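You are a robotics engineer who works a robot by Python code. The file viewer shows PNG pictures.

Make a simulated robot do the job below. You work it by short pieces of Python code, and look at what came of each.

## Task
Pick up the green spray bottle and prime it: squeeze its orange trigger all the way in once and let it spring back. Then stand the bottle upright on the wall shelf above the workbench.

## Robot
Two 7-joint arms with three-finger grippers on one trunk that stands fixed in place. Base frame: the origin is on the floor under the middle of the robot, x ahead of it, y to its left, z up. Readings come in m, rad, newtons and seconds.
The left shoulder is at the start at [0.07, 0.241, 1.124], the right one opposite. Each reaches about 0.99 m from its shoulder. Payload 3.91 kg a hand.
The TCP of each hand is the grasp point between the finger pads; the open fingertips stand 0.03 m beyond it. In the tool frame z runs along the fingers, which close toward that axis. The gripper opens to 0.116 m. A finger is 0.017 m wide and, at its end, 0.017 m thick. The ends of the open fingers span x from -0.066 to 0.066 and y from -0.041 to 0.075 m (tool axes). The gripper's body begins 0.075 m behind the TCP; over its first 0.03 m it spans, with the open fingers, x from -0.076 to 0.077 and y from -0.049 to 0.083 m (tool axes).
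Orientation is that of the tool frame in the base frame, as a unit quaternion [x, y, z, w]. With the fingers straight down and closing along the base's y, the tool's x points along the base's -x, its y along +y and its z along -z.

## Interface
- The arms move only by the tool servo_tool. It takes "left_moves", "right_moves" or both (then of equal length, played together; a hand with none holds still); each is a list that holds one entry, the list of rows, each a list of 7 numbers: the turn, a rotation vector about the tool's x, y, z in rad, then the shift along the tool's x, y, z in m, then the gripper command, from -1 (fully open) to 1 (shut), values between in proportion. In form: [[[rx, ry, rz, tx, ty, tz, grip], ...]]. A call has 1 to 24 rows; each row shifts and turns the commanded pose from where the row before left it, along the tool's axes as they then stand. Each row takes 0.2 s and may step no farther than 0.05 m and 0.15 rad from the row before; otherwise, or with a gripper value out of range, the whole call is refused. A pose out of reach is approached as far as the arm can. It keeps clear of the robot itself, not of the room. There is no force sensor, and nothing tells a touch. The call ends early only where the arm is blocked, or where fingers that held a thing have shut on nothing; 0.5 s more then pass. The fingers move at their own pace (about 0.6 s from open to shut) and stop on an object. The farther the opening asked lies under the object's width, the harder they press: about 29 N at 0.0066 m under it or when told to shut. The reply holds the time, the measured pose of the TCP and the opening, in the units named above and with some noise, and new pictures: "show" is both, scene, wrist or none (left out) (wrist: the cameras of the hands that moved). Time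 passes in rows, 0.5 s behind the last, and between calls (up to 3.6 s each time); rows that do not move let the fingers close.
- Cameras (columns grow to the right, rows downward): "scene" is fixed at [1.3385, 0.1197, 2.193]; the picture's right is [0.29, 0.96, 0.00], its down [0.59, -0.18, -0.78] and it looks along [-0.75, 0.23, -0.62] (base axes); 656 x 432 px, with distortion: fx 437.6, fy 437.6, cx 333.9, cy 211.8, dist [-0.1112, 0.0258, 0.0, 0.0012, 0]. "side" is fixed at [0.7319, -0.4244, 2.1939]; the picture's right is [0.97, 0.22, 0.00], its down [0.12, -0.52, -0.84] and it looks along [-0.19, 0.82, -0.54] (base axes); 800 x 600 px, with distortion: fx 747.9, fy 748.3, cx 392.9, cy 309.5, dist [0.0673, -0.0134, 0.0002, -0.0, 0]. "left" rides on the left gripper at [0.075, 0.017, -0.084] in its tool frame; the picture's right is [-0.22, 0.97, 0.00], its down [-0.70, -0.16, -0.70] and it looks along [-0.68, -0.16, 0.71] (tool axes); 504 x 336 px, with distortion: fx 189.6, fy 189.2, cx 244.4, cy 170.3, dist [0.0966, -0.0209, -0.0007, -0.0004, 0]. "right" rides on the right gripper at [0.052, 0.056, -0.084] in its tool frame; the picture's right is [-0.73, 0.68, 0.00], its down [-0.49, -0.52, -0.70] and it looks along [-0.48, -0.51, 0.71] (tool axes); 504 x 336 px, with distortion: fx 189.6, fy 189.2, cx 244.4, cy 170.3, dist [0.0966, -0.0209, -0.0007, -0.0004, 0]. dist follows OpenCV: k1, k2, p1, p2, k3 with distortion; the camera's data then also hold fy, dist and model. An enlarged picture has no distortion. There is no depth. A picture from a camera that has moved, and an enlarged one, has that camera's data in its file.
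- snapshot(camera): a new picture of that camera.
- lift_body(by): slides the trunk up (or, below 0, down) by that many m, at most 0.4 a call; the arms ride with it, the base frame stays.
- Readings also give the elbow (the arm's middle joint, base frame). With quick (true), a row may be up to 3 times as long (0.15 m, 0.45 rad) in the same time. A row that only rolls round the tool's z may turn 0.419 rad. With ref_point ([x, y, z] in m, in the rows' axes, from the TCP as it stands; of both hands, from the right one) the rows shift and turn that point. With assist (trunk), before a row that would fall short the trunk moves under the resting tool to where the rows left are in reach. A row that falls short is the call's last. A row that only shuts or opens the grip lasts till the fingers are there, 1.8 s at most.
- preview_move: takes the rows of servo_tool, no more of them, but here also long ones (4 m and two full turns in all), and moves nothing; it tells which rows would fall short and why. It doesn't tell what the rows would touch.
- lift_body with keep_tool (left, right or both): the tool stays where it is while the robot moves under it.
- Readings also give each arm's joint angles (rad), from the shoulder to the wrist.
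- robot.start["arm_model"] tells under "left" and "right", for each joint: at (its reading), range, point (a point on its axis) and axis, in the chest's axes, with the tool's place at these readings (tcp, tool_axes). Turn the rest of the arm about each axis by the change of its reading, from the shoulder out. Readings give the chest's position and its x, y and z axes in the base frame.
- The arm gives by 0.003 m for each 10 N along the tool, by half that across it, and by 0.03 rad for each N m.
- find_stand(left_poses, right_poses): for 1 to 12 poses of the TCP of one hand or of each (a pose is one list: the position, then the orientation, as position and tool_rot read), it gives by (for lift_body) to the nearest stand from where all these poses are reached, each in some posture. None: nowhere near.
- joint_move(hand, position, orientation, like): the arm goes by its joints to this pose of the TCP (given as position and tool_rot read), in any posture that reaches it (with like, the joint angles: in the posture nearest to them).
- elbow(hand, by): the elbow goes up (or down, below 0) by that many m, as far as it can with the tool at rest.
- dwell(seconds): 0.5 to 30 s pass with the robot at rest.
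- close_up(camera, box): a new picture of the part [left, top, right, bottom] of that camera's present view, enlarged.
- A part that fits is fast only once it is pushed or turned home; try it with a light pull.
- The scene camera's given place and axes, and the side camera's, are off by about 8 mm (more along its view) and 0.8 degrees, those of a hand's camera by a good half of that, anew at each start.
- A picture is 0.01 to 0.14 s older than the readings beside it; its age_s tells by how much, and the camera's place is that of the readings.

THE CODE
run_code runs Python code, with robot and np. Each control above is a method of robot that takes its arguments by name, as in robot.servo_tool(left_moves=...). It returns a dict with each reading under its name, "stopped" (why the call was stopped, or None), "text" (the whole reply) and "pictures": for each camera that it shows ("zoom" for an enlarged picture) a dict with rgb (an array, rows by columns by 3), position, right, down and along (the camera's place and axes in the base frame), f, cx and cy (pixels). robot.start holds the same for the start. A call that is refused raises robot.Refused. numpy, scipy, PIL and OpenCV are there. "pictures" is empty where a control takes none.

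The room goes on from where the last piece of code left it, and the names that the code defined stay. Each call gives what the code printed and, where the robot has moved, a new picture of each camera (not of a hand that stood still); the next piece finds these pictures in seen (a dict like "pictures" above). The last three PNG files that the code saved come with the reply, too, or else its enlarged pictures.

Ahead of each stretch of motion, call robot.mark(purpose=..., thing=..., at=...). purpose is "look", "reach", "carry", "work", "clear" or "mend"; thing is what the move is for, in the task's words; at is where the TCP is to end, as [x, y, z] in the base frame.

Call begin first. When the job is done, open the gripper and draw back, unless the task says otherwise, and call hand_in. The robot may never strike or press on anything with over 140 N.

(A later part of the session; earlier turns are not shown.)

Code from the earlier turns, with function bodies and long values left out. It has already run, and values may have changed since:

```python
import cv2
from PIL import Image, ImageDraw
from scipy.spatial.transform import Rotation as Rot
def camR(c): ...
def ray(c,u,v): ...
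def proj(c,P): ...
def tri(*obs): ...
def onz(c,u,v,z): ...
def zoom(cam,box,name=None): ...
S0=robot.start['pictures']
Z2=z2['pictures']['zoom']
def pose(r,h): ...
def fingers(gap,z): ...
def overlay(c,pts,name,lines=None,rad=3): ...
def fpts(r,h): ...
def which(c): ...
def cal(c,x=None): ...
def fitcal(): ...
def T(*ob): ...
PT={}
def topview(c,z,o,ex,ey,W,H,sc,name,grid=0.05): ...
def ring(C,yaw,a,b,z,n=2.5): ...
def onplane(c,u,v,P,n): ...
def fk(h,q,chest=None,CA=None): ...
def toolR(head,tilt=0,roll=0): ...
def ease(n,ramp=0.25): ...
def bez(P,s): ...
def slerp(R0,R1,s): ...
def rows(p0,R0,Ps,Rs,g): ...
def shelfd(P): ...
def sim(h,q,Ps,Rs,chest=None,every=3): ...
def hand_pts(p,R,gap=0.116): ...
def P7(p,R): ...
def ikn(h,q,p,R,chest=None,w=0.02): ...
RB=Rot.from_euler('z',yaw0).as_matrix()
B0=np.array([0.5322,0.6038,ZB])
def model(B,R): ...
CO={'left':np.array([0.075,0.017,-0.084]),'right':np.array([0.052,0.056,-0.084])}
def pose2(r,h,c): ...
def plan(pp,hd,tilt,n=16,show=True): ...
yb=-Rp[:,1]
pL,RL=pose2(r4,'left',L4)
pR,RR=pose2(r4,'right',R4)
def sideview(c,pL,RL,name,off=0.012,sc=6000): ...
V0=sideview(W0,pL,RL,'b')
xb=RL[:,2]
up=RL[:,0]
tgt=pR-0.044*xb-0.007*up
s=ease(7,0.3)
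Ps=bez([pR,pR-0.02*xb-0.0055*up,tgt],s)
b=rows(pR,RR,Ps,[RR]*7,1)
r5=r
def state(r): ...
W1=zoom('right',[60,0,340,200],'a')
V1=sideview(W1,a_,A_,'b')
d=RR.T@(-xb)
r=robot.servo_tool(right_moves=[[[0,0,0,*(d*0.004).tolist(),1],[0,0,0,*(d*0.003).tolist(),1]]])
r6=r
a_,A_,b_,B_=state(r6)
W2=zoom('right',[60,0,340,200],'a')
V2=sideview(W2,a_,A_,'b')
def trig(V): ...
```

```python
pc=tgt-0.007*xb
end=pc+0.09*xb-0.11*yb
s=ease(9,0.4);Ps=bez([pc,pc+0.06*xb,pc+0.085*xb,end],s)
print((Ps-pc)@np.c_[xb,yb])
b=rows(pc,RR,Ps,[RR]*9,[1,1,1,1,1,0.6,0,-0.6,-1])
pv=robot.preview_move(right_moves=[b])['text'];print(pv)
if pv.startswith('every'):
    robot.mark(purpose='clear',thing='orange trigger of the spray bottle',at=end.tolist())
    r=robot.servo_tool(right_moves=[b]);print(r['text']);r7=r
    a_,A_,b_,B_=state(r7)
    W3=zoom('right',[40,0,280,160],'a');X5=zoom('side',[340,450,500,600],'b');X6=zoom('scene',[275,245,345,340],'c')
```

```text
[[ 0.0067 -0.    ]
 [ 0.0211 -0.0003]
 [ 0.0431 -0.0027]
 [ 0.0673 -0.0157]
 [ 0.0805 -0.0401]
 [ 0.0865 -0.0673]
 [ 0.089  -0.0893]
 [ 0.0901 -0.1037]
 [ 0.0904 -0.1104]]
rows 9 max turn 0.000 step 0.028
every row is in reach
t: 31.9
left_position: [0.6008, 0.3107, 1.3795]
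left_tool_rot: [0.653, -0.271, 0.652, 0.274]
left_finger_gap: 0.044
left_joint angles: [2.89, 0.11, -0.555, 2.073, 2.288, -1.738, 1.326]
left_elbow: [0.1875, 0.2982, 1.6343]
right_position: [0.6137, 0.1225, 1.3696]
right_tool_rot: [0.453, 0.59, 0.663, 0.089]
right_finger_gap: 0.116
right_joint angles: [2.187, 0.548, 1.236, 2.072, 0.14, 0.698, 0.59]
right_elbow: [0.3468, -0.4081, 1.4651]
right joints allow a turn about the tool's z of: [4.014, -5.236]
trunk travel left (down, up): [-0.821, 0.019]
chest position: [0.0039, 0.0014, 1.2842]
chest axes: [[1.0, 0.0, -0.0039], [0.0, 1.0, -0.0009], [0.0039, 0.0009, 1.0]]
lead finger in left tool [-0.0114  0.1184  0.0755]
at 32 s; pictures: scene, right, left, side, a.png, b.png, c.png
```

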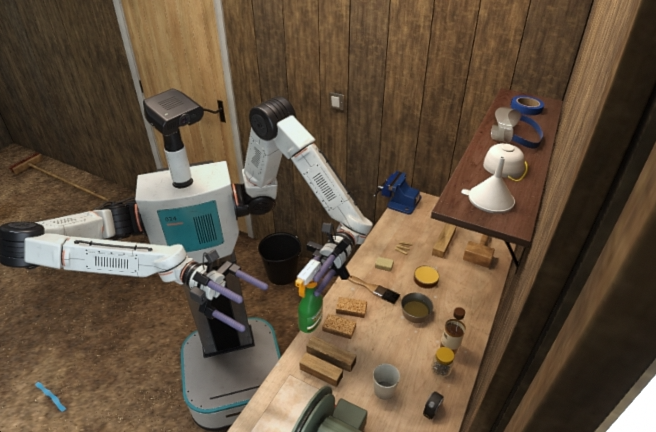

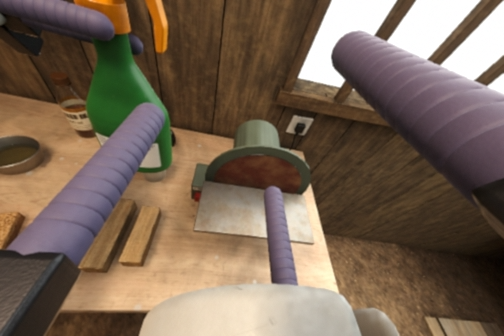

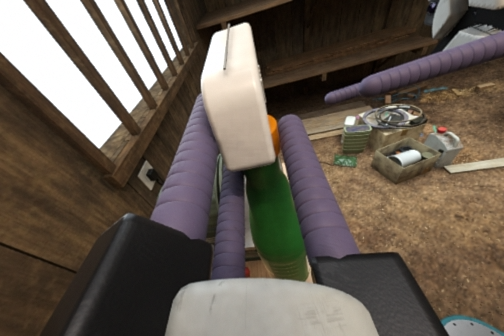

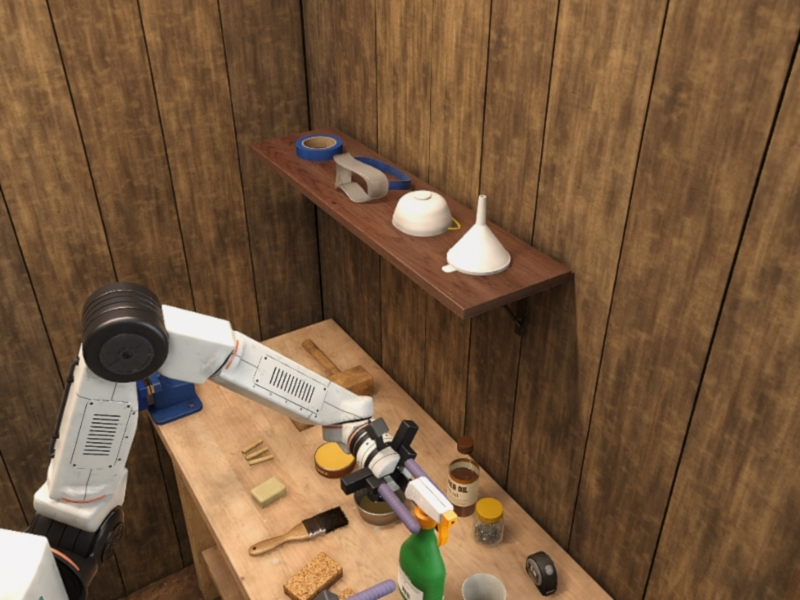

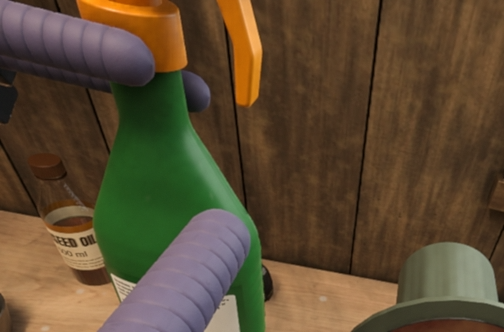

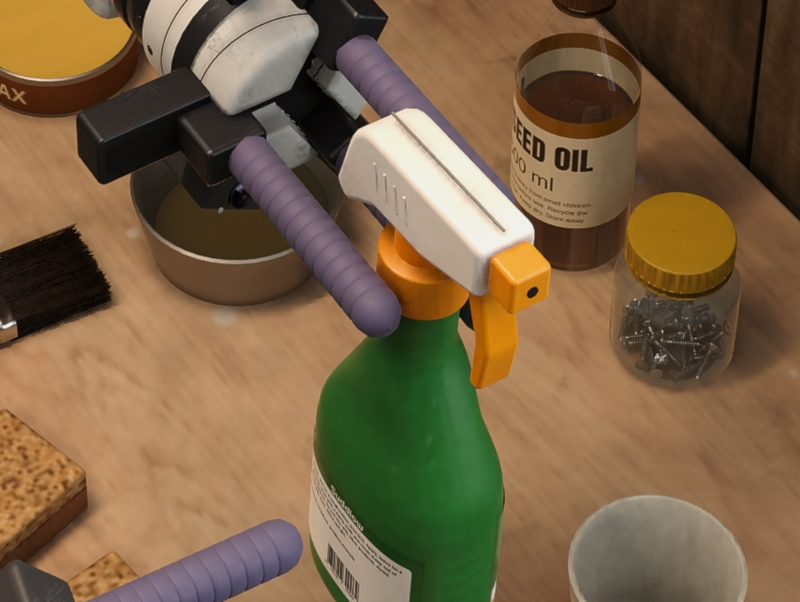

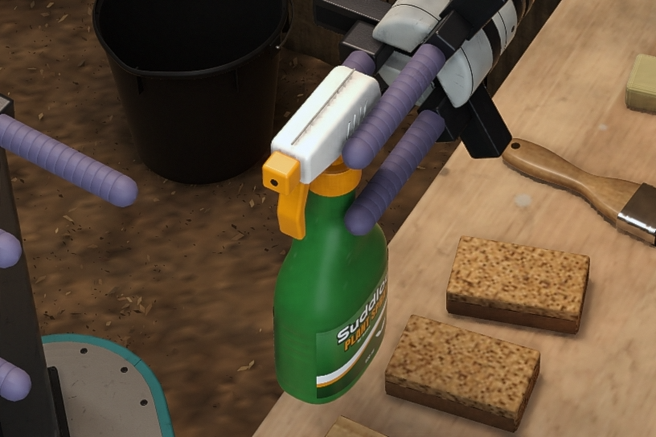

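```python
pL,RL=a_,A_
FL=pL+fingers(0.044,0.0215)@RL.T;FR=b_+fingers(0.116,0.0215)@B_.T
print(proj(cal(X5),FL),proj(cal(X6),FL),proj(cal(X5),FR),proj(cal(X6),FR))
for n,ob in {'nozzle':((X5,533,293),(X6,275,182)),'tip':((X5,494,381),(X6,290,235)),'fingerA':((X5,378,314),(X6,0,0))}.items():
    P,e=T(*ob);print(n,RL.T@(P-pL),e)
SF=PT['shelf far front'].copy();es=PT['shelf near front']-SF;es[2]=0;Ls=np.linalg.norm(es);es/=Ls;ed=np.cross([0,0,1],es);ZS=1.528;SF[2]=ZS;print(es,Ls)
for k in('funnel tip','funnel tab','mask top'):print(k,(PT[k]-SF)@es,(PT[k]-SF)@ed)
U1=zoom('side',[370,170,590,335]);U2=zoom('scene',[420,130,560,250])
topview(cal(U1),ZS,SF+0.5*es-0.03*ed,es,ed,0.42,0.28,1900,'a',0.01)
topview(cal(U2),ZS,SF+0.5*es-0.03*ed,es,ed,0.42,0.28,1900,'b',0.01)
```

```text
[[376.4494 315.455 ]
 [485.0566 312.7939]
 [489.8492 207.2351]] [[286.1913 158.6285]
 [359.3889 221.3271]
 [357.3108 154.9304]] [[475.3393 664.8   ]
 [433.2116 916.2051]
 [276.988  550.7113]] [[  3.6118 251.938 ]
 [ 14.2409 386.1796]
 [122.3755 192.3291]]
nozzle [0.0444 0.0036 0.0722] [0.0002, 0.0002]
tip [-0.0122  0.0062  0.0575] [0.0004, 0.0004]
fingerA [0.1708 0.1102 0.138 ] [0.0053, 0.0053]
[ 0.7075 -0.7067  0.    ] 0.8936335031731277
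funnel tip 0.7740237615979141 0.12109191727234132
funnel tab 0.7743670913869305 0.0470892605734381
mask top 0.5983445433186403 0.11594607422084949
at 32 s; pictures: a.png, b.png
```

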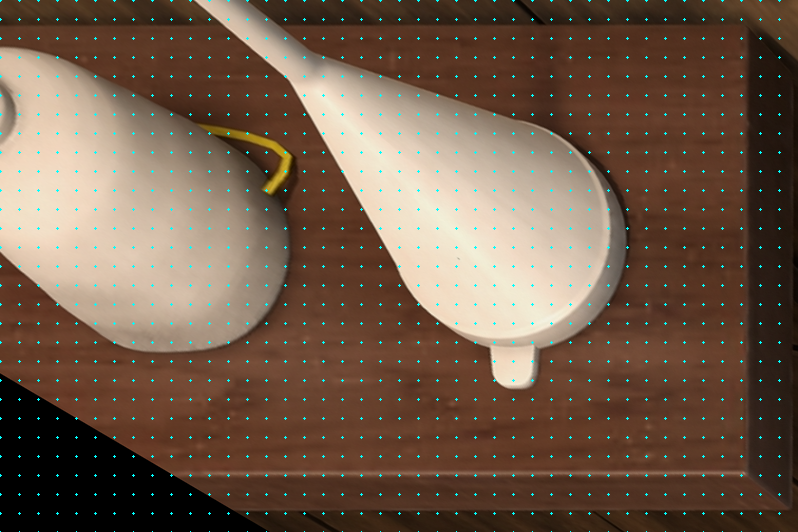

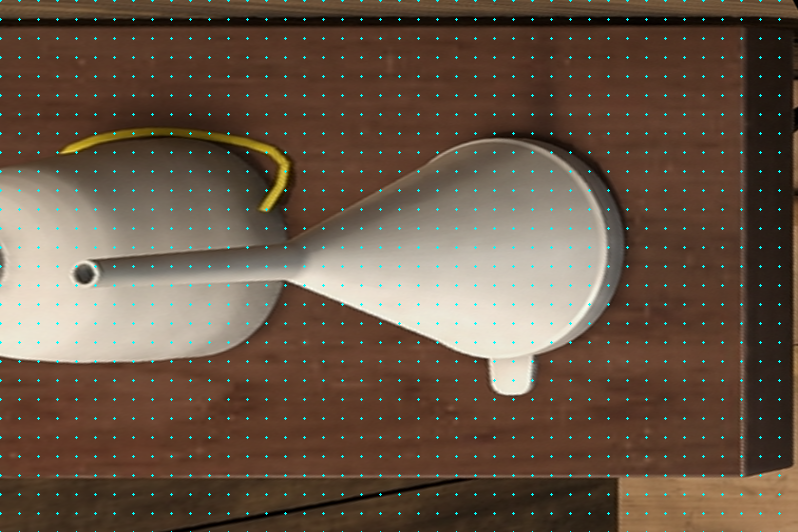

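```python
def sd(P): P=np.atleast_2d(P)-SF;return np.c_[P@es,P@ed,P[:,2]]
foot=np.vstack([ring([0.014,0,0],0,0.044,0.026,z) for z in(-0.165,-0.12,-0.08)]+[[[0.072,0,0.045],[0.06,0,0.06]]])
foot=np.c_[foot[:,2],0.007-foot[:,1],foot[:,0]]   # tool axes
hd=42;Rsf=toolR(hd,0)
Cb=SF+0.684*es+0.056*ed
ps=Cb-Rsf@np.array([-0.165,0.007,0.014]);print(ps)
hov=ps+[0,0,0.025]
n=22;s=ease(n,0.18)
Ps=bez([pL,pL+[-0.06,0.12,0.22],hov-0.20*ed+0.03*es+[0,0,0.07],hov],s);Rs=slerp(RL,Rsf,s/0.9)
a=rows(pL,RL,Ps,Rs,1)
for p,R in zip(Ps,Rs):
    Q=sd(p+foot@R.T);print(sd(p)[0].round(3),'shelf %.3f'%shelfd(p+foot@R.T),'funnel %.3f mask %.3f'%(np.linalg.norm(Q[:61,:2]-[0.773,0.119],axis=1).min()-0.057,np.linalg.norm(Q[:61,:2]-[0.598,0.116],axis=1).min()-0.055))
sim('left',r7['left_joint angles'],Ps,Rs,np.array(r7['chest position']))
print(robot.preview_move(left_moves=[a])['text'])
```

```text
[0.4833 0.7906 1.693 ]
rows 22 max turn 0.090 step 0.036
[ 1.095 -0.212 -0.141] shelf 0.331 funnel 0.383 mask 0.516
[ 1.086 -0.21  -0.127] shelf 0.317 funnel 0.375 mask 0.508
[ 1.072 -0.206 -0.105] shelf 0.296 funnel 0.364 mask 0.494
[ 1.053 -0.2   -0.077] shelf 0.268 funnel 0.348 mask 0.476
[ 1.031 -0.195 -0.049] shelf 0.241 funnel 0.331 mask 0.457
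[ 1.009 -0.19  -0.022] shelf 0.215 funnel 0.314 mask 0.437
[ 0.986 -0.184  0.005] shelf 0.191 funnel 0.296 mask 0.416
[ 0.962 -0.179  0.03 ] shelf 0.168 funnel 0.277 mask 0.395
[ 0.937 -0.172  0.055] shelf 0.147 funnel 0.256 mask 0.372
[ 0.912 -0.165  0.079] shelf 0.129 funnel 0.234 mask 0.348
[ 0.886 -0.157  0.102] shelf 0.113 funnel 0.211 mask 0.323
[ 0.859 -0.148  0.124] shelf 0.101 funnel 0.188 mask 0.295
[ 0.832 -0.137  0.144] shelf 0.087 funnel 0.164 mask 0.265
[ 0.805 -0.124  0.162] shelf 0.072 funnel 0.141 mask 0.233
[ 0.777 -0.108  0.179] shelf 0.056 funnel 0.118 mask 0.199
[ 0.751 -0.088  0.192] shelf 0.043 funnel 0.095 mask 0.164
[ 0.726 -0.065  0.201] shelf 0.037 funnel 0.074 mask 0.126
[ 0.705 -0.036  0.205] shelf 0.040 funnel 0.054 mask 0.088
[ 0.689 -0.005  0.202] shelf 0.037 funnel 0.036 mask 0.054
[0.681 0.019 0.197] shelf 0.032 funnel 0.025 mask 0.033
[0.678 0.035 0.193] shelf 0.028 funnel 0.020 mask 0.022
[0.676 0.042 0.19 ] shelf 0.025 funnel 0.017 mask 0.017
0 q [ 2.91  0.13 -0.54  2.06  2.26 -1.68  1.31] tcp [0.6  0.31 1.39] elb [0.18 0.31 1.63] wr [0.44 0.47 1.39] 0.0 shelf 0.246
3 q [ 2.97 -0.1  -0.73  2.12  2.42 -1.74  1.5 ] tcp [0.58 0.35 1.45] elb [0.16 0.23 1.65] wr [0.39 0.48 1.45] 0.0 shelf 0.234
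6 q [ 2.97 -0.34 -0.99  2.12  2.5  -1.71  1.75] tcp [0.54 0.41 1.53] elb [0.15 0.15 1.63] wr [0.33 0.48 1.53] 0.0 shelf 0.203
9 q [ 2.97 -0.4  -1.18  2.02  2.37 -1.53  1.88] tcp [0.5  0.48 1.61] elb [0.14 0.13 1.63] wr [0.28 0.49 1.61] 0.005 shelf 0.183
12 q [ 2.95 -0.4  -1.32  1.89  2.19 -1.28  1.96] tcp [0.47 0.55 1.67] elb [0.14 0.13 1.63] wr [0.25 0.5  1.67] 0.0 shelf 0.198
15 q [ 2.82 -0.31 -1.49  1.68  2.1  -1.1   2.07] tcp [0.44 0.65 1.72] elb [0.19 0.16 1.63] wr [0.25 0.54 1.72] 0.0 shelf 0.211
18 q [ 2.67 -0.13 -1.58  1.45  2.04 -0.88  2.13] tcp [0.46 0.75 1.73] elb [0.24 0.23 1.62] wr [0.29 0.6  1.73] 0.0 shelf 0.203
21 q [ 2.66 -0.01 -1.53  1.33  2.04 -0.82  2.1 ] tcp [0.48 0.79 1.72] elb [0.24 0.27 1.61] wr [0.32 0.64 1.72] 0.0 shelf 0.190
left hand would fall short: row 7, 8, 9, 10, 11, 12 (row 7: the arm would meet the robot's body; short by 0.025 m and 0.07 rad; another posture of the arm reaches the last pose; with assist the robot looks for a place from which the rows are in reach)
at 32 s; pictures: scene, side
```

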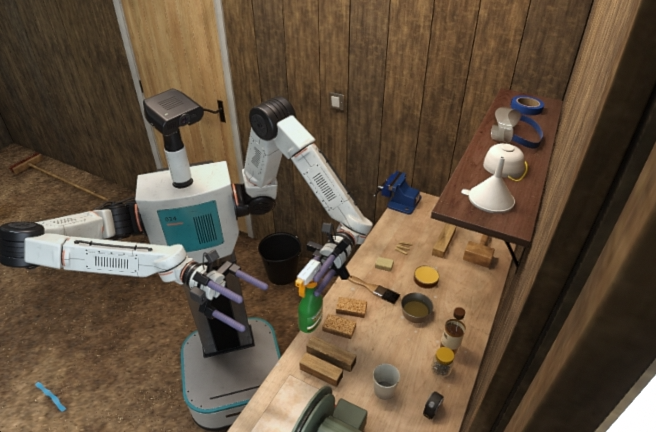

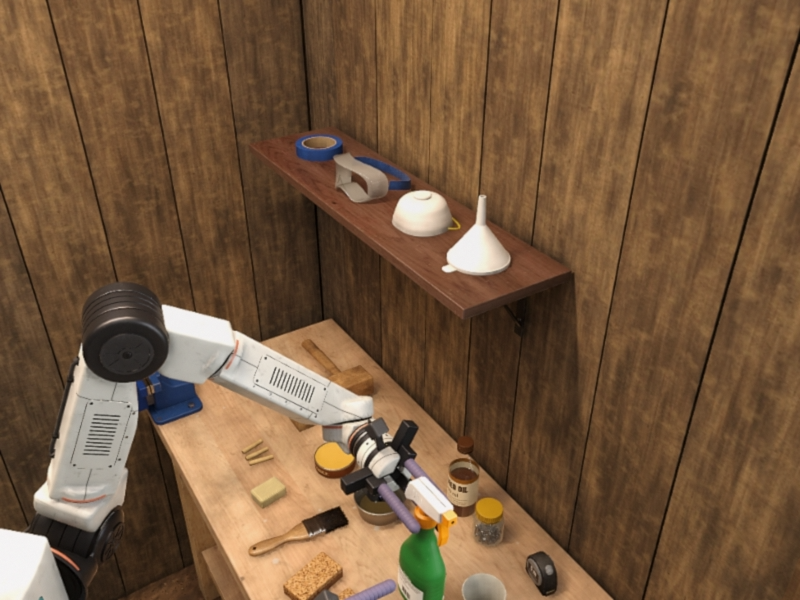

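```python
import io,contextlib
cands={}
for i,(c1_,c2_,pw) in enumerate([([0.05,0.10,0.18],[-0.20,0.03,0.07],1),([0.08,0.12,0.20],[-0.17,0.03,0.07],1),([0.05,0.10,0.18],[-0.17,0.03,0.08],1.4),([0.0,0.16,0.16],[-0.17,0.03,0.09],1.5),([0.10,0.10,0.25],[-0.17,0.03,0.06],1.2),([0.14,0.10,0.25],[-0.17,0.03,0.06],1)]):
    Ps=bez([pL,pL+c1_,hov+c2_[0]*ed+c2_[1]*es+[0,0,c2_[2]],hov],s);Rs=slerp(RL,Rsf,np.clip(s/0.92,0,1)**pw)
    a=rows(pL,RL,Ps,Rs,1);cands[i]=(Ps,Rs,a)
    print(i,'bottle-shelf',np.array([shelfd(p+foot@R.T) for p,R in zip(Ps,Rs)])[8:].round(3),'arm-shelf %.3f'%min(shelfd(np.linspace(p,p-0.225*R[:,2],10)) for p,R in zip(Ps,Rs)))
    print(robot.preview_move(left_moves=[a])['text'][:150])
```

```text
rows 22 max turn 0.088 step 0.035
0 bottle-shelf [0.128 0.107 0.088 0.072 0.062 0.05  0.038 0.03  0.032 0.037 0.037 0.032
 0.028 0.025] arm-shelf 0.157
left hand would fall short: row 9, 10, 11, 12 (row 9: the arm would meet the robot's body; short by 0.03 m and 0.07 rad; another posture of the arm re
rows 22 max turn 0.088 step 0.035
1 bottle-shelf [0.12  0.097 0.074 0.054 0.042 0.031 0.021 0.021 0.031 0.038 0.038 0.033
 0.028 0.025] arm-shelf 0.143
left hand would fall short: row 11, 12 (row 11: the arm would meet the robot's body; short by 0.032 m and 0.087 rad; another posture of the arm reache
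rows 22 max turn 0.119 step 0.035
2 bottle-shelf [0.128 0.108 0.087 0.069 0.056 0.043 0.03  0.026 0.034 0.04  0.04  0.034
 0.028 0.025] arm-shelf 0.151
every row is in reach
rows 22 max turn 0.126 step 0.035
3 bottle-shelf [0.121 0.101 0.084 0.07  0.059 0.046 0.032 0.025 0.034 0.042 0.041 0.035
 0.028 0.025] arm-shelf 0.140
every row is in reach
rows 22 max turn 0.104 step 0.036
4 bottle-shelf [0.132 0.11  0.086 0.063 0.044 0.033 0.026 0.026 0.034 0.038 0.037 0.032
 0.028 0.025] arm-shelf 0.158
every row is in reach
rows 22 max turn 0.088 step 0.036
5 bottle-shelf [0.13  0.106 0.08  0.055 0.033 0.023 0.019 0.025 0.033 0.038 0.037 0.032
 0.028 0.025] arm-shelf 0.154
left hand would fall short: row 12 (row 12: the arm would meet the robot's body; short by 0.024 m and 0.052 rad; another posture of the arm reaches th
at 32 s; pictures: scene, side
```

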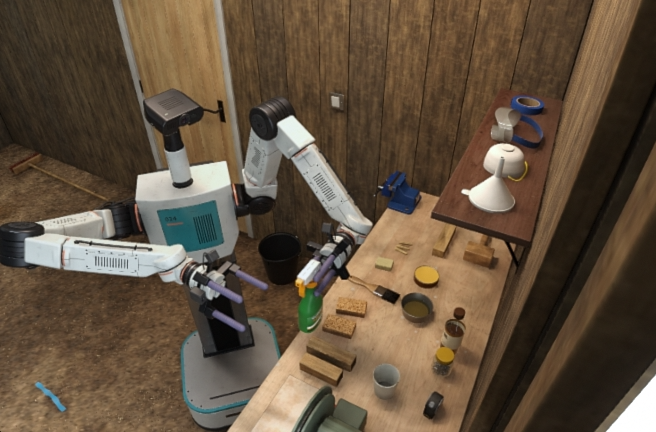

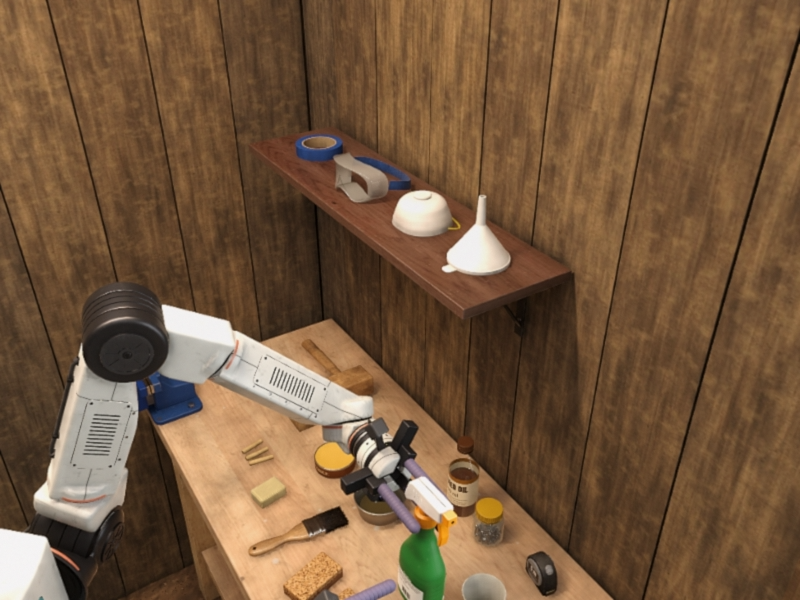

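```python
n=24;s=ease(n,0.2)
Ps=bez([pL,pL+[0.045,0.10,0.20],hov-0.185*ed+0.02*es+[0,0,0.105],hov],s);Rs=slerp(RL,Rsf,np.clip(s/0.95,0,1)**1.65)
a=rows(pL,RL,Ps,Rs,1)
bs=np.array([shelfd(p+foot@R.T) for p,R in zip(Ps,Rs)]);print(bs.round(3))
fm=np.array([min(np.linalg.norm(sd(p+foot@R.T)[:61,:2]-[0.773,0.119],axis=1).min()-0.057,np.linalg.norm(sd(p+foot@R.T)[:61,:2]-[0.598,0.116],axis=1).min()-0.055) for p,R in zip(Ps,Rs)]);print(fm.round(3))
am=min(shelfd(np.linspace(p,p-0.225*R[:,2],10)) for p,R in zip(Ps,Rs));print(am)
pv=robot.preview_move(left_moves=[a])['text'];print(pv)
if pv.startswith('every') and bs[:19].min()>0.04 and fm.min()>0.015 and am>0.14:
    robot.mark(purpose='carry',thing='green spray bottle',at=ps.tolist())
    r=robot.servo_tool(left_moves=[a]);print(r['text']);r8=r;print(hov)
    U3=zoom('side',[310,110,590,320],'a');U4=zoom('scene',[400,90,580,240],'b')
```

```text
rows 24 max turn 0.124 step 0.034
[0.332 0.32  0.301 0.276 0.247 0.219 0.193 0.169 0.149 0.132 0.116 0.098
 0.083 0.07  0.058 0.048 0.044 0.045 0.05  0.049 0.042 0.035 0.028 0.025]
[0.383 0.377 0.367 0.353 0.335 0.317 0.299 0.281 0.262 0.243 0.224 0.205
 0.184 0.161 0.138 0.115 0.093 0.073 0.055 0.04  0.03  0.024 0.019 0.017]
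0.16325394632886728
every row is in reach
t: 37.3
left_position: [0.4782, 0.7884, 1.7198]
left_tool_rot: [0.66, 0.254, 0.659, -0.256]
left_finger_gap: 0.044
left_joint angles: [2.539, -0.017, -1.702, 1.351, 2.206, -0.979, 2.19]
left_elbow: [0.2763, 0.2692, 1.5921]
right_position: [0.6121, 0.1223, 1.3693]
right_tool_rot: [0.453, 0.59, 0.663, 0.089]
right_finger_gap: 0.116
right_joint angles: [2.187, 0.552, 1.236, 2.073, 0.138, 0.698, 0.59]
right_elbow: [0.3468, -0.4096, 1.4694]
left joints allow a turn about the tool's z of: [5.585, -0.873]
trunk travel left (down, up): [-0.821, 0.019]
chest position: [0.0042, 0.0025, 1.2847]
chest axes: [[1.0, -0.0001, -0.0037], [0.0, 1.0, -0.0015], [0.0037, 0.0015, 1.0]]
[0.4833 0.7906 1.718 ]
at 37 s; pictures: scene, left, side, a.png, b.png
```

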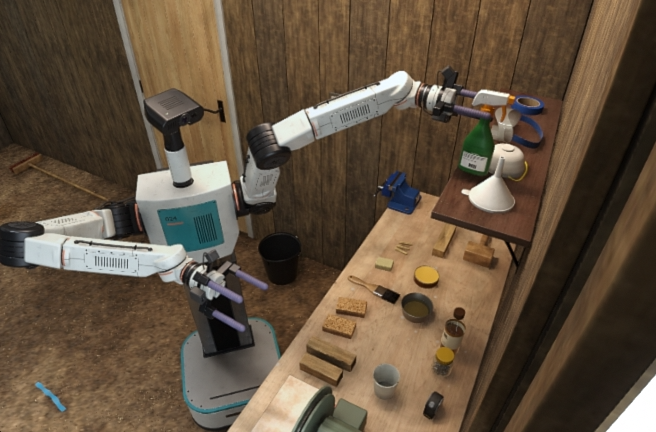

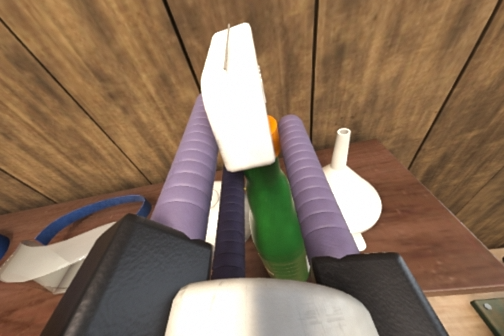

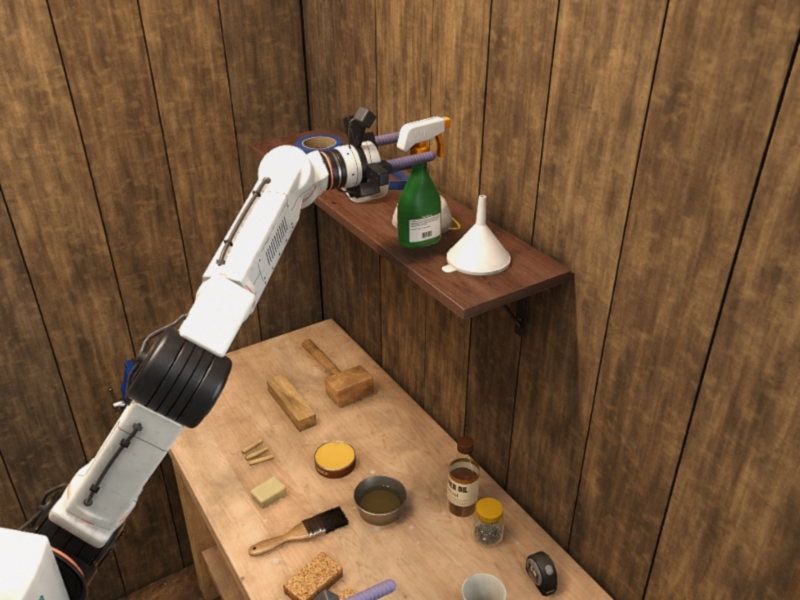

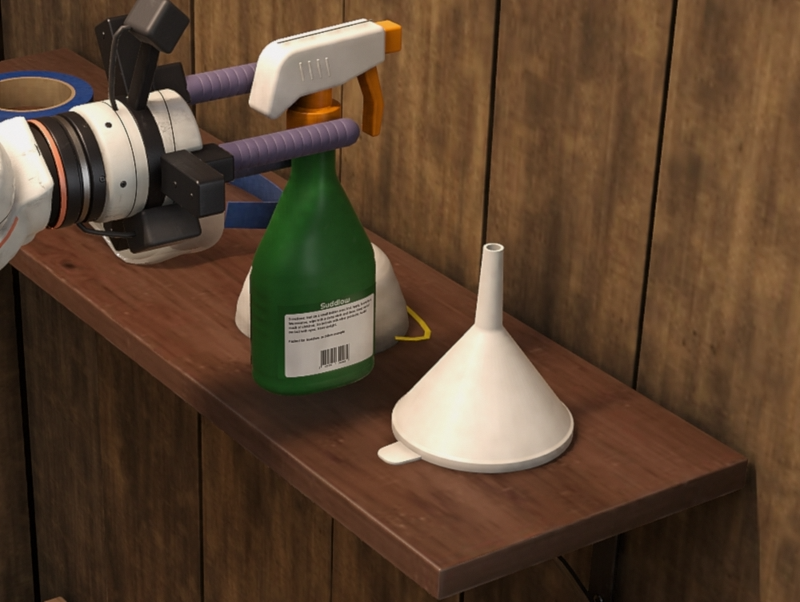

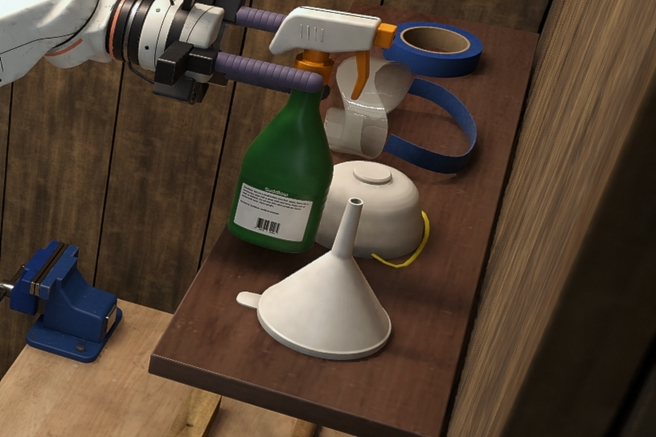

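```python
L8=seen['left'];pL,RL=pose2(r8,'left',L8);print(pL,sd(pL),RL)
for n,ob in {'tip':((U3,373,134),(U4,353,97)),'fingerA':((U3,345,132),(U4,312,82)),'label ll':((U3,286,377),(U4,234,222)),'label ul':((U3,285,314),(U4,242,183)),'barcode':((U3,335,355),(U4,268,226)),'logo':((U3,335,303),(U4,277,190)),'funnel tip':((U3,493,247),(U4,356,202)),'corner':((U3,441,571),(U4,151,355))}.items():
    P,e=T(*ob);print(n,RL.T@(P-pL),sd(P),e)
print('funnel tip in hand cam',proj(L8,PT['funnel tip']))
Lf=[pL+foot[:61]@RL.T,pL+foot[:61]@RL.T-[0,0,0.026]]
overlay(cal(U3),None,'a',Lf);overlay(cal(U4),None,'b',Lf)
print('label ll on bench',RB.T@(onplane(cal(Z2),370,481,B0-0.019*RB[:,1],RB[:,1])-B0),'barcode',RB.T@(onplane(cal(Z2),321,413,B0-0.024*RB[:,1],RB[:,1])-B0))
```

```text
[0.4784 0.7892 1.7191] [[0.6738 0.0379 0.1911]] [[ 0.0023  0.6727  0.7399]
 [-0.0021 -0.7399  0.6727]
 [ 1.     -0.0031 -0.0003]]
tip [-0.0143  0.0135  0.0528] [[0.6898 0.0901 0.1768]] [0.0006, 0.0006]
fingerA [0.0005 0.0342 0.0197] [[0.7089 0.056  0.1915]] [0.0005, 0.0005]
label ll [-0.153   0.0353 -0.0204] [[0.7076 0.0159 0.038 ]] [0.0004, 0.0004]
label ul [-0.1103  0.0344 -0.0207] [[0.7068 0.0156 0.0807]] [0.0003, 0.0003]
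barcode [-0.1438  0.0406  0.0122] [[0.7145 0.0481 0.0472]] [0.0001, 0.0001]
logo [-0.1074  0.0386  0.0123] [[0.7126 0.0483 0.0836]] [0.0012, 0.0012]
funnel tip [-0.0652  0.0966  0.0878] [[0.7743 0.121  0.1256]] [0.0, 0.0]
corner [-0.1892  0.2228 -0.0272] [[ 0.8945 -0.      0.0012]] [0.0004, 0.0004]
funnel tip in hand cam [[347.5051 136.9578]]
label ll on bench [ 0.0355 -0.019   0.0104] barcode [-0.001  -0.024   0.0132]
at 37 s; pictures: a.png, b.png
```

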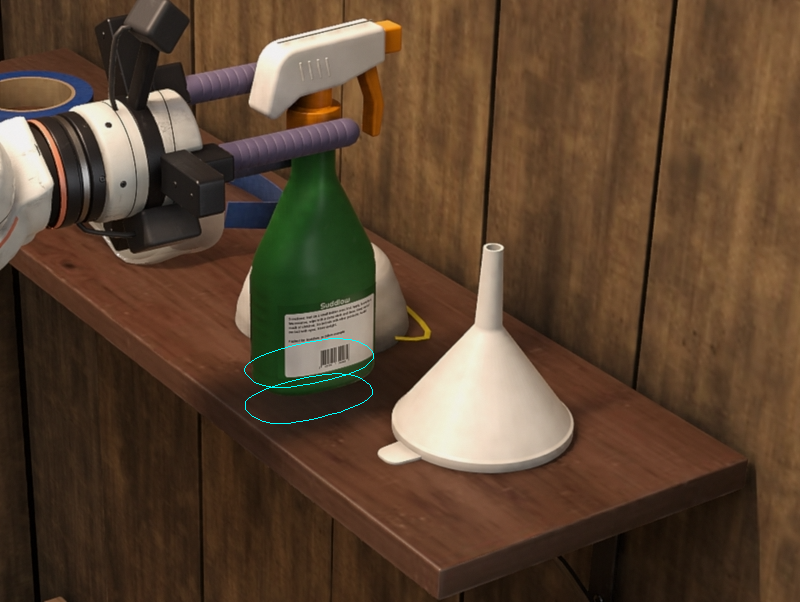

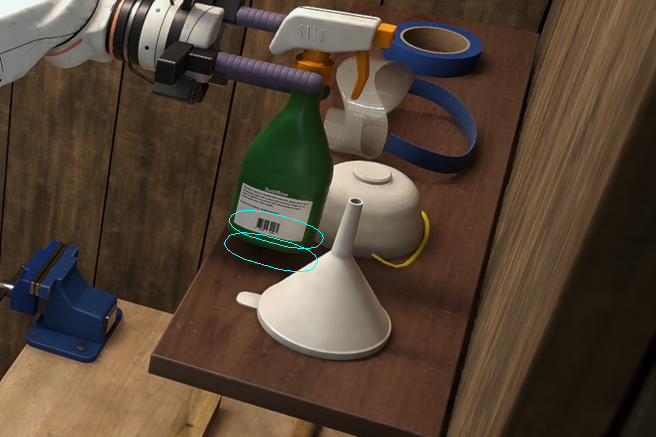

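```python
Rd=RL@Rot.from_euler('z',np.radians(1.5)).as_matrix()
pd=pL+0.008*ed+[0,0,-0.027]
s=np.array([0.15,0.42,0.68,0.85,0.95,1.0]);Ps=bez([pL,pL+0.008*ed+[0,0,-0.008],pd],s);Rs=slerp(RL,Rd,s/0.7)
a=rows(pL,RL,Ps,Rs,1)
pv=robot.preview_move(left_moves=[a])['text'];print(pv)
if pv.startswith('every'):
    robot.mark(purpose='carry',thing='green spray bottle',at=pd.tolist())
    r=robot.servo_tool(left_moves=[a]);print(r['text']);r9=r;print(pd)
    U5=zoom('side',[370,190,500,290],'a');U6=zoom('scene',[435,135,525,205],'b')
```

```text
rows 6 max turn 0.010 step 0.008
every row is in reach
t: 38.8
left_position: [0.4833, 0.7928, 1.7003]
left_tool_rot: [0.658, 0.241, 0.661, -0.269]
left_finger_gap: 0.044
left_joint angles: [2.524, -0.019, -1.672, 1.398, 2.276, -0.956, 2.068]
left_elbow: [0.2838, 0.2653, 1.5882]
right_position: [0.6118, 0.1212, 1.3702]
right_tool_rot: [0.453, 0.588, 0.664, 0.089]
right_finger_gap: 0.116
right_joint angles: [2.183, 0.55, 1.236, 2.072, 0.136, 0.698, 0.592]
right_elbow: [0.3464, -0.4096, 1.4659]
left joints allow a turn about the tool's z of: [5.585, -1.222]
trunk travel left (down, up): [-0.821, 0.019]
chest position: [0.0038, 0.0011, 1.2851]
chest axes: [[1.0, 0.0, -0.0028], [0.0, 1.0, -0.0002], [0.0028, 0.0002, 1.0]]
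[0.484  0.7948 1.6921]
at 39 s; pictures: scene, left, side, a.png, b.png
```

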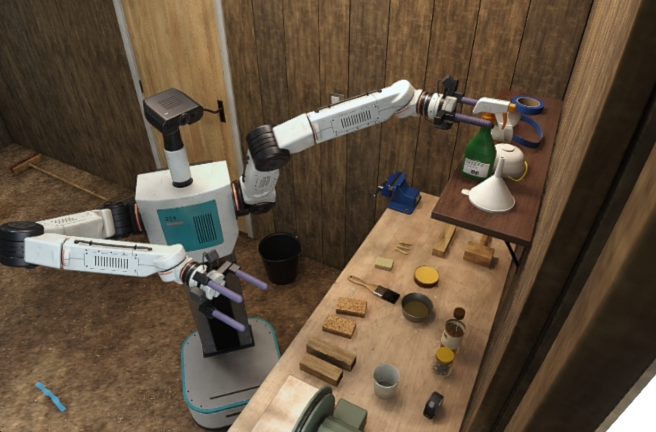

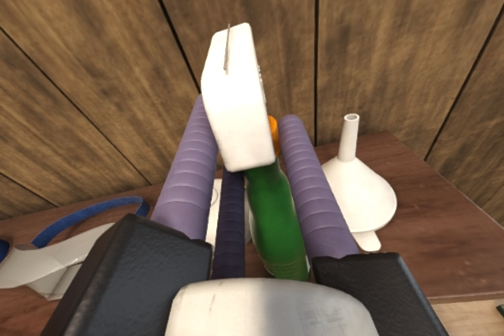

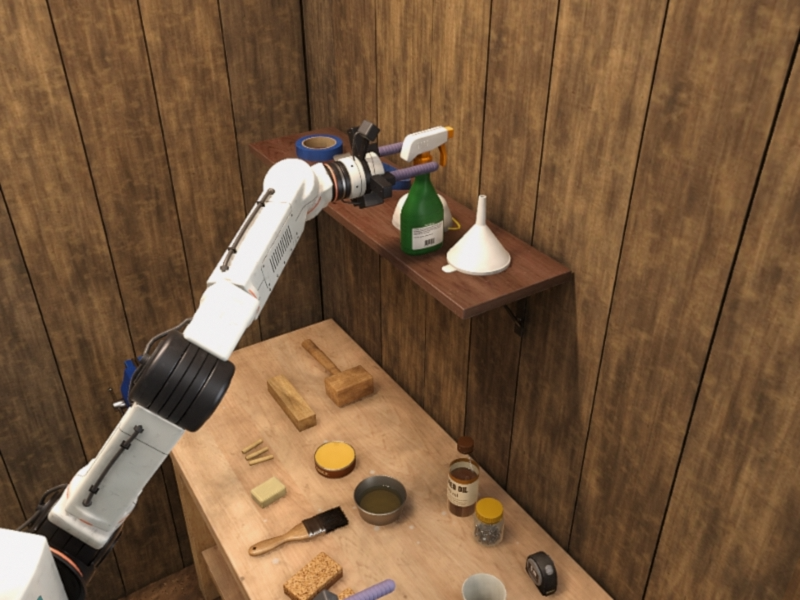

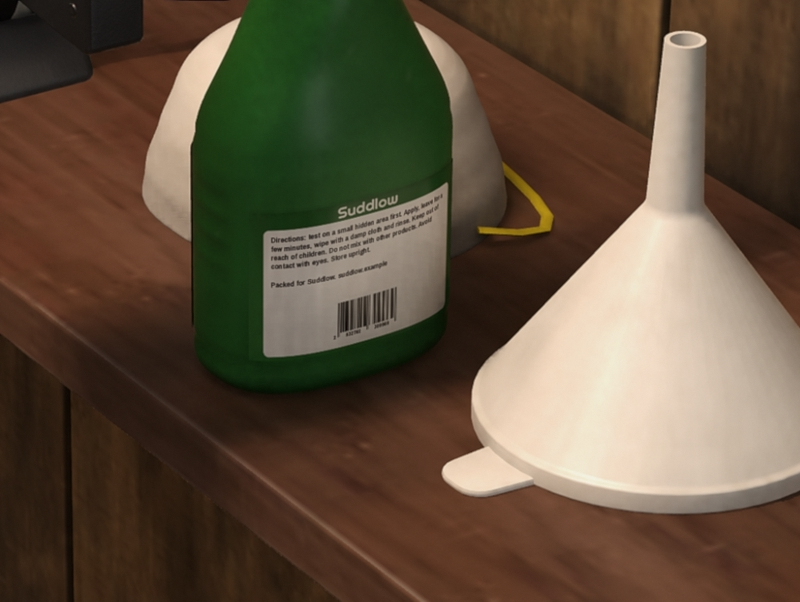

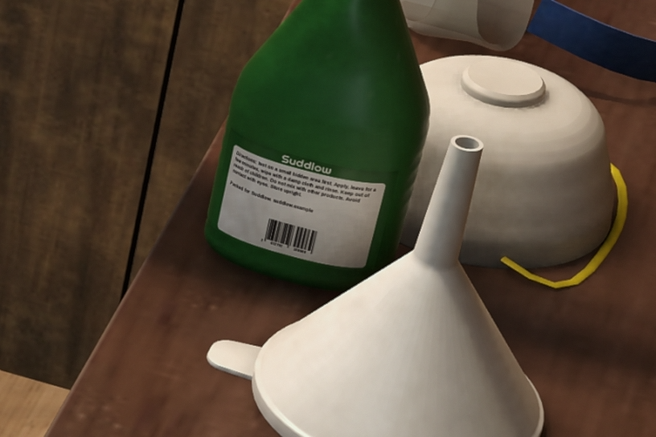

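```python
L9=seen['left'];print(L9['position']-pose(r9,'left')[1]@CO['left'])
Q={}
for n,ob in {'label ll':((U5,264,357),(U6,218,229)),'label ul':((U5,263,231),(U6,234,145)),'label ur':((U5,447,183),(U6,385,184)),'label lr':((U5,443,306),(U6,365,267)),'barcode':((U5,367,311),(U6,291,235)),'logo':((U5,368,206),(U6,306,165)),'funnel tip':((U5,685,39),(U6,467,143)),'tab':((U5,446,473),(U6,209,354))}.items():
    P,e=T(*ob);Q[n]=P;print(n,sd(P),e)
for i in range(3):
    c=robot.snapshot(camera='left');print(c['text'][:200],c['pictures']['left']['position']-pose(r9,'left')[1]@CO['left'])
topview(cal(U5),ZS,SF+0.6*es-0.03*ed,es,ed,0.22,0.17,3500,'a',0.01)
topview(cal(U6),ZS,SF+0.6*es-0.03*ed,es,ed,0.22,0.17,3500,'b',0.01)
```

```text
[0.484  0.7935 1.7003]
label ll [[0.7015 0.0256 0.0168]] [0.0002, 0.0002]
label ul [[0.7018 0.0247 0.0597]] [0.0002, 0.0002]
label ur [[0.7046 0.0893 0.0598]] [0.0003, 0.0003]
label lr [[0.7037 0.0898 0.0174]] [0.0004, 0.0004]
barcode [[0.7095 0.0574 0.0274]] [0.0002, 0.0002]
logo [[0.7098 0.0568 0.0629]] [0.0001, 0.0001]
funnel tip [[0.7749 0.1208 0.1262]] [0.0002, 0.0002]
tab [[0.7728 0.0439 0.0028]] [0.0024, 0.0024]
taken [0.484  0.7935 1.7003]
taken [0.484  0.7935 1.7003]
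taken [0.484  0.7935 1.7003]
at 39 s; pictures: a.png, b.png
```

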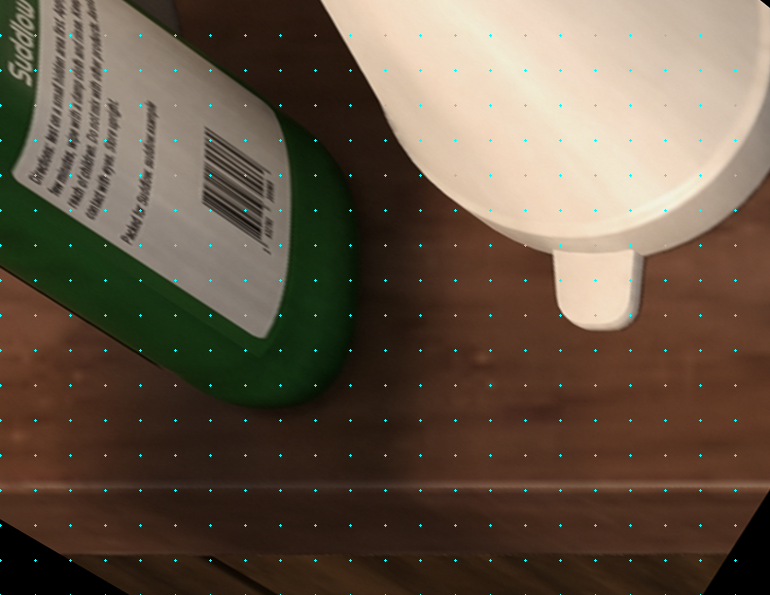

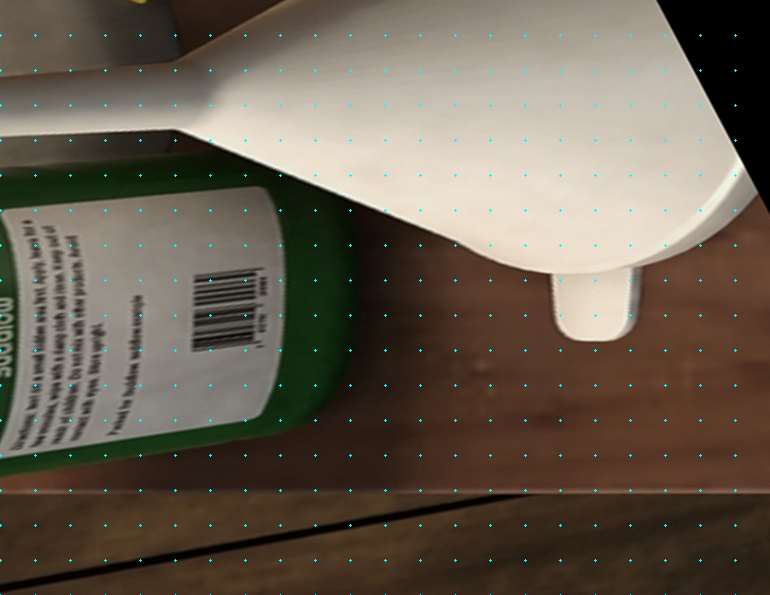

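```python
p1=pd+[0,0,0.0065]
end=p1-0.13*Rd[:,2]+[0,0,0.01]
s=ease(7,0.35)
Ps=np.vstack([[p1,p1,p1,p1],bez([p1,end],s)])
a=rows(pd,Rd,Ps,[Rd]*len(Ps),[1,0.1,-0.5,-1]+[-1]*7)
pv=robot.preview_move(left_moves=[a])['text'];print(pv)
if pv.startswith('every'):
    robot.mark(purpose='clear',thing='green spray bottle',at=end.tolist())
    r=robot.servo_tool(left_moves=[a]);print(r['text']);r10=r;print(end)
    U7=zoom('side',[340,110,580,300],'a');U8=zoom('scene',[410,85,570,230],'b')
```

```text
rows 11 max turn 0.000 step 0.026
every row is in reach
t: 42.8
left_position: [0.3878, 0.7045, 1.71]
left_tool_rot: [0.663, 0.244, 0.656, -0.266]
left_finger_gap: 0.1158
left_joint angles: [2.641, -0.264, -1.754, 1.714, 2.194, -1.112, 2.072]
left_elbow: [0.2409, 0.1743, 1.6058]
right_position: [0.6123, 0.1217, 1.3702]
right_tool_rot: [0.452, 0.589, 0.664, 0.088]
right_finger_gap: 0.116
right_joint angles: [2.185, 0.55, 1.236, 2.07, 0.138, 0.698, 0.59]
right_elbow: [0.3464, -0.4096, 1.4659]
left joints allow a turn about the tool's z of: [5.585, -1.047]
trunk travel left (down, up): [-0.821, 0.019]
chest position: [0.0042, 0.0016, 1.2848]
chest axes: [[1.0, 0.0, -0.0032], [0.0, 1.0, -0.0007], [0.0032, 0.0007, 1.0]]
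[0.3878 0.7074 1.7087]
at 43 s; pictures: scene, left, side, a.png, b.png
```

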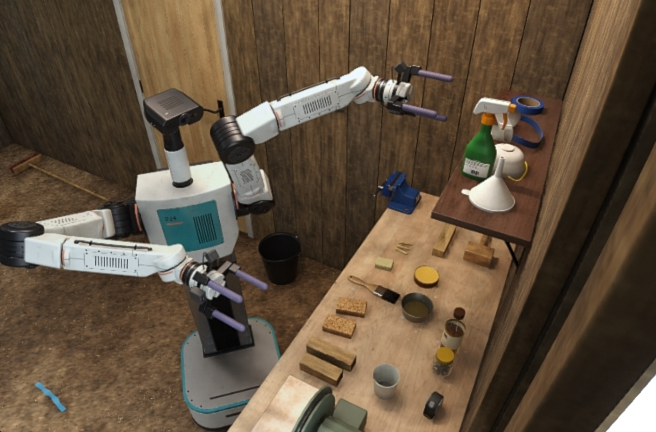

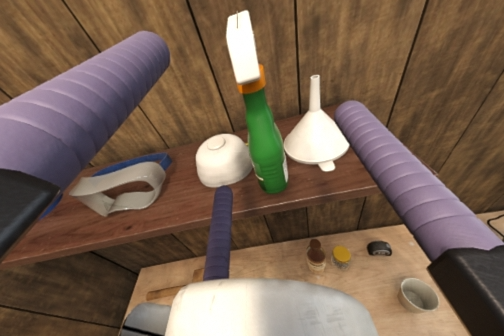

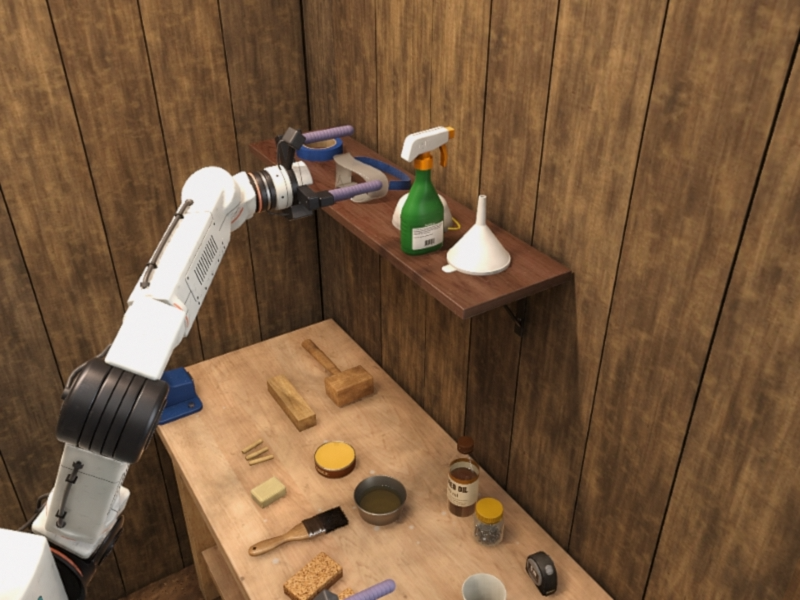

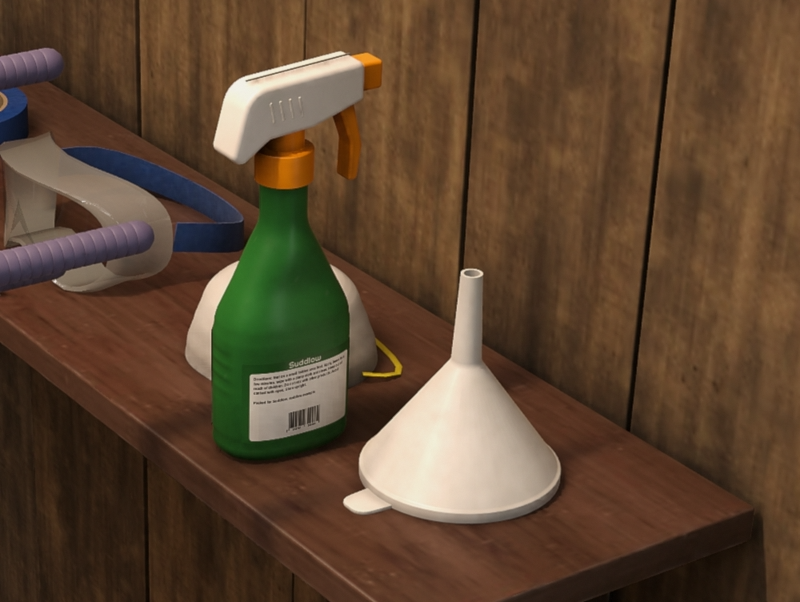

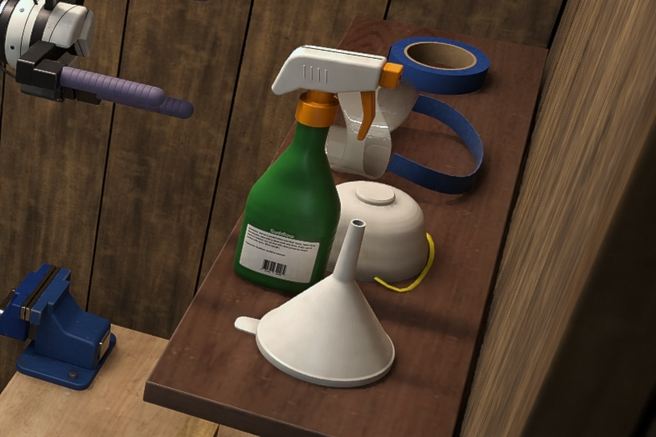

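```python
for k,n in(('scene','a'),('side','b')):
    Image.blend(Image.fromarray(S0[k]['rgb']),Image.fromarray(seen[k]['rgb']),0.5).resize((1200,int(1200*S0[k]['rgb'].shape[0]/S0[k]['rgb'].shape[1])),Image.LANCZOS).save(n+'.png')
for n,ob in {'barcode':((U7,304,417),(U8,274,267)),'logo':((U7,305,363),(U8,282,233))}.items(): print(n,sd(T(*ob)[0]))
```

```text
barcode [[0.71   0.0572 0.0273]]
logo [[0.7098 0.057  0.0624]]
at 43 s; pictures: a.png, b.png
```

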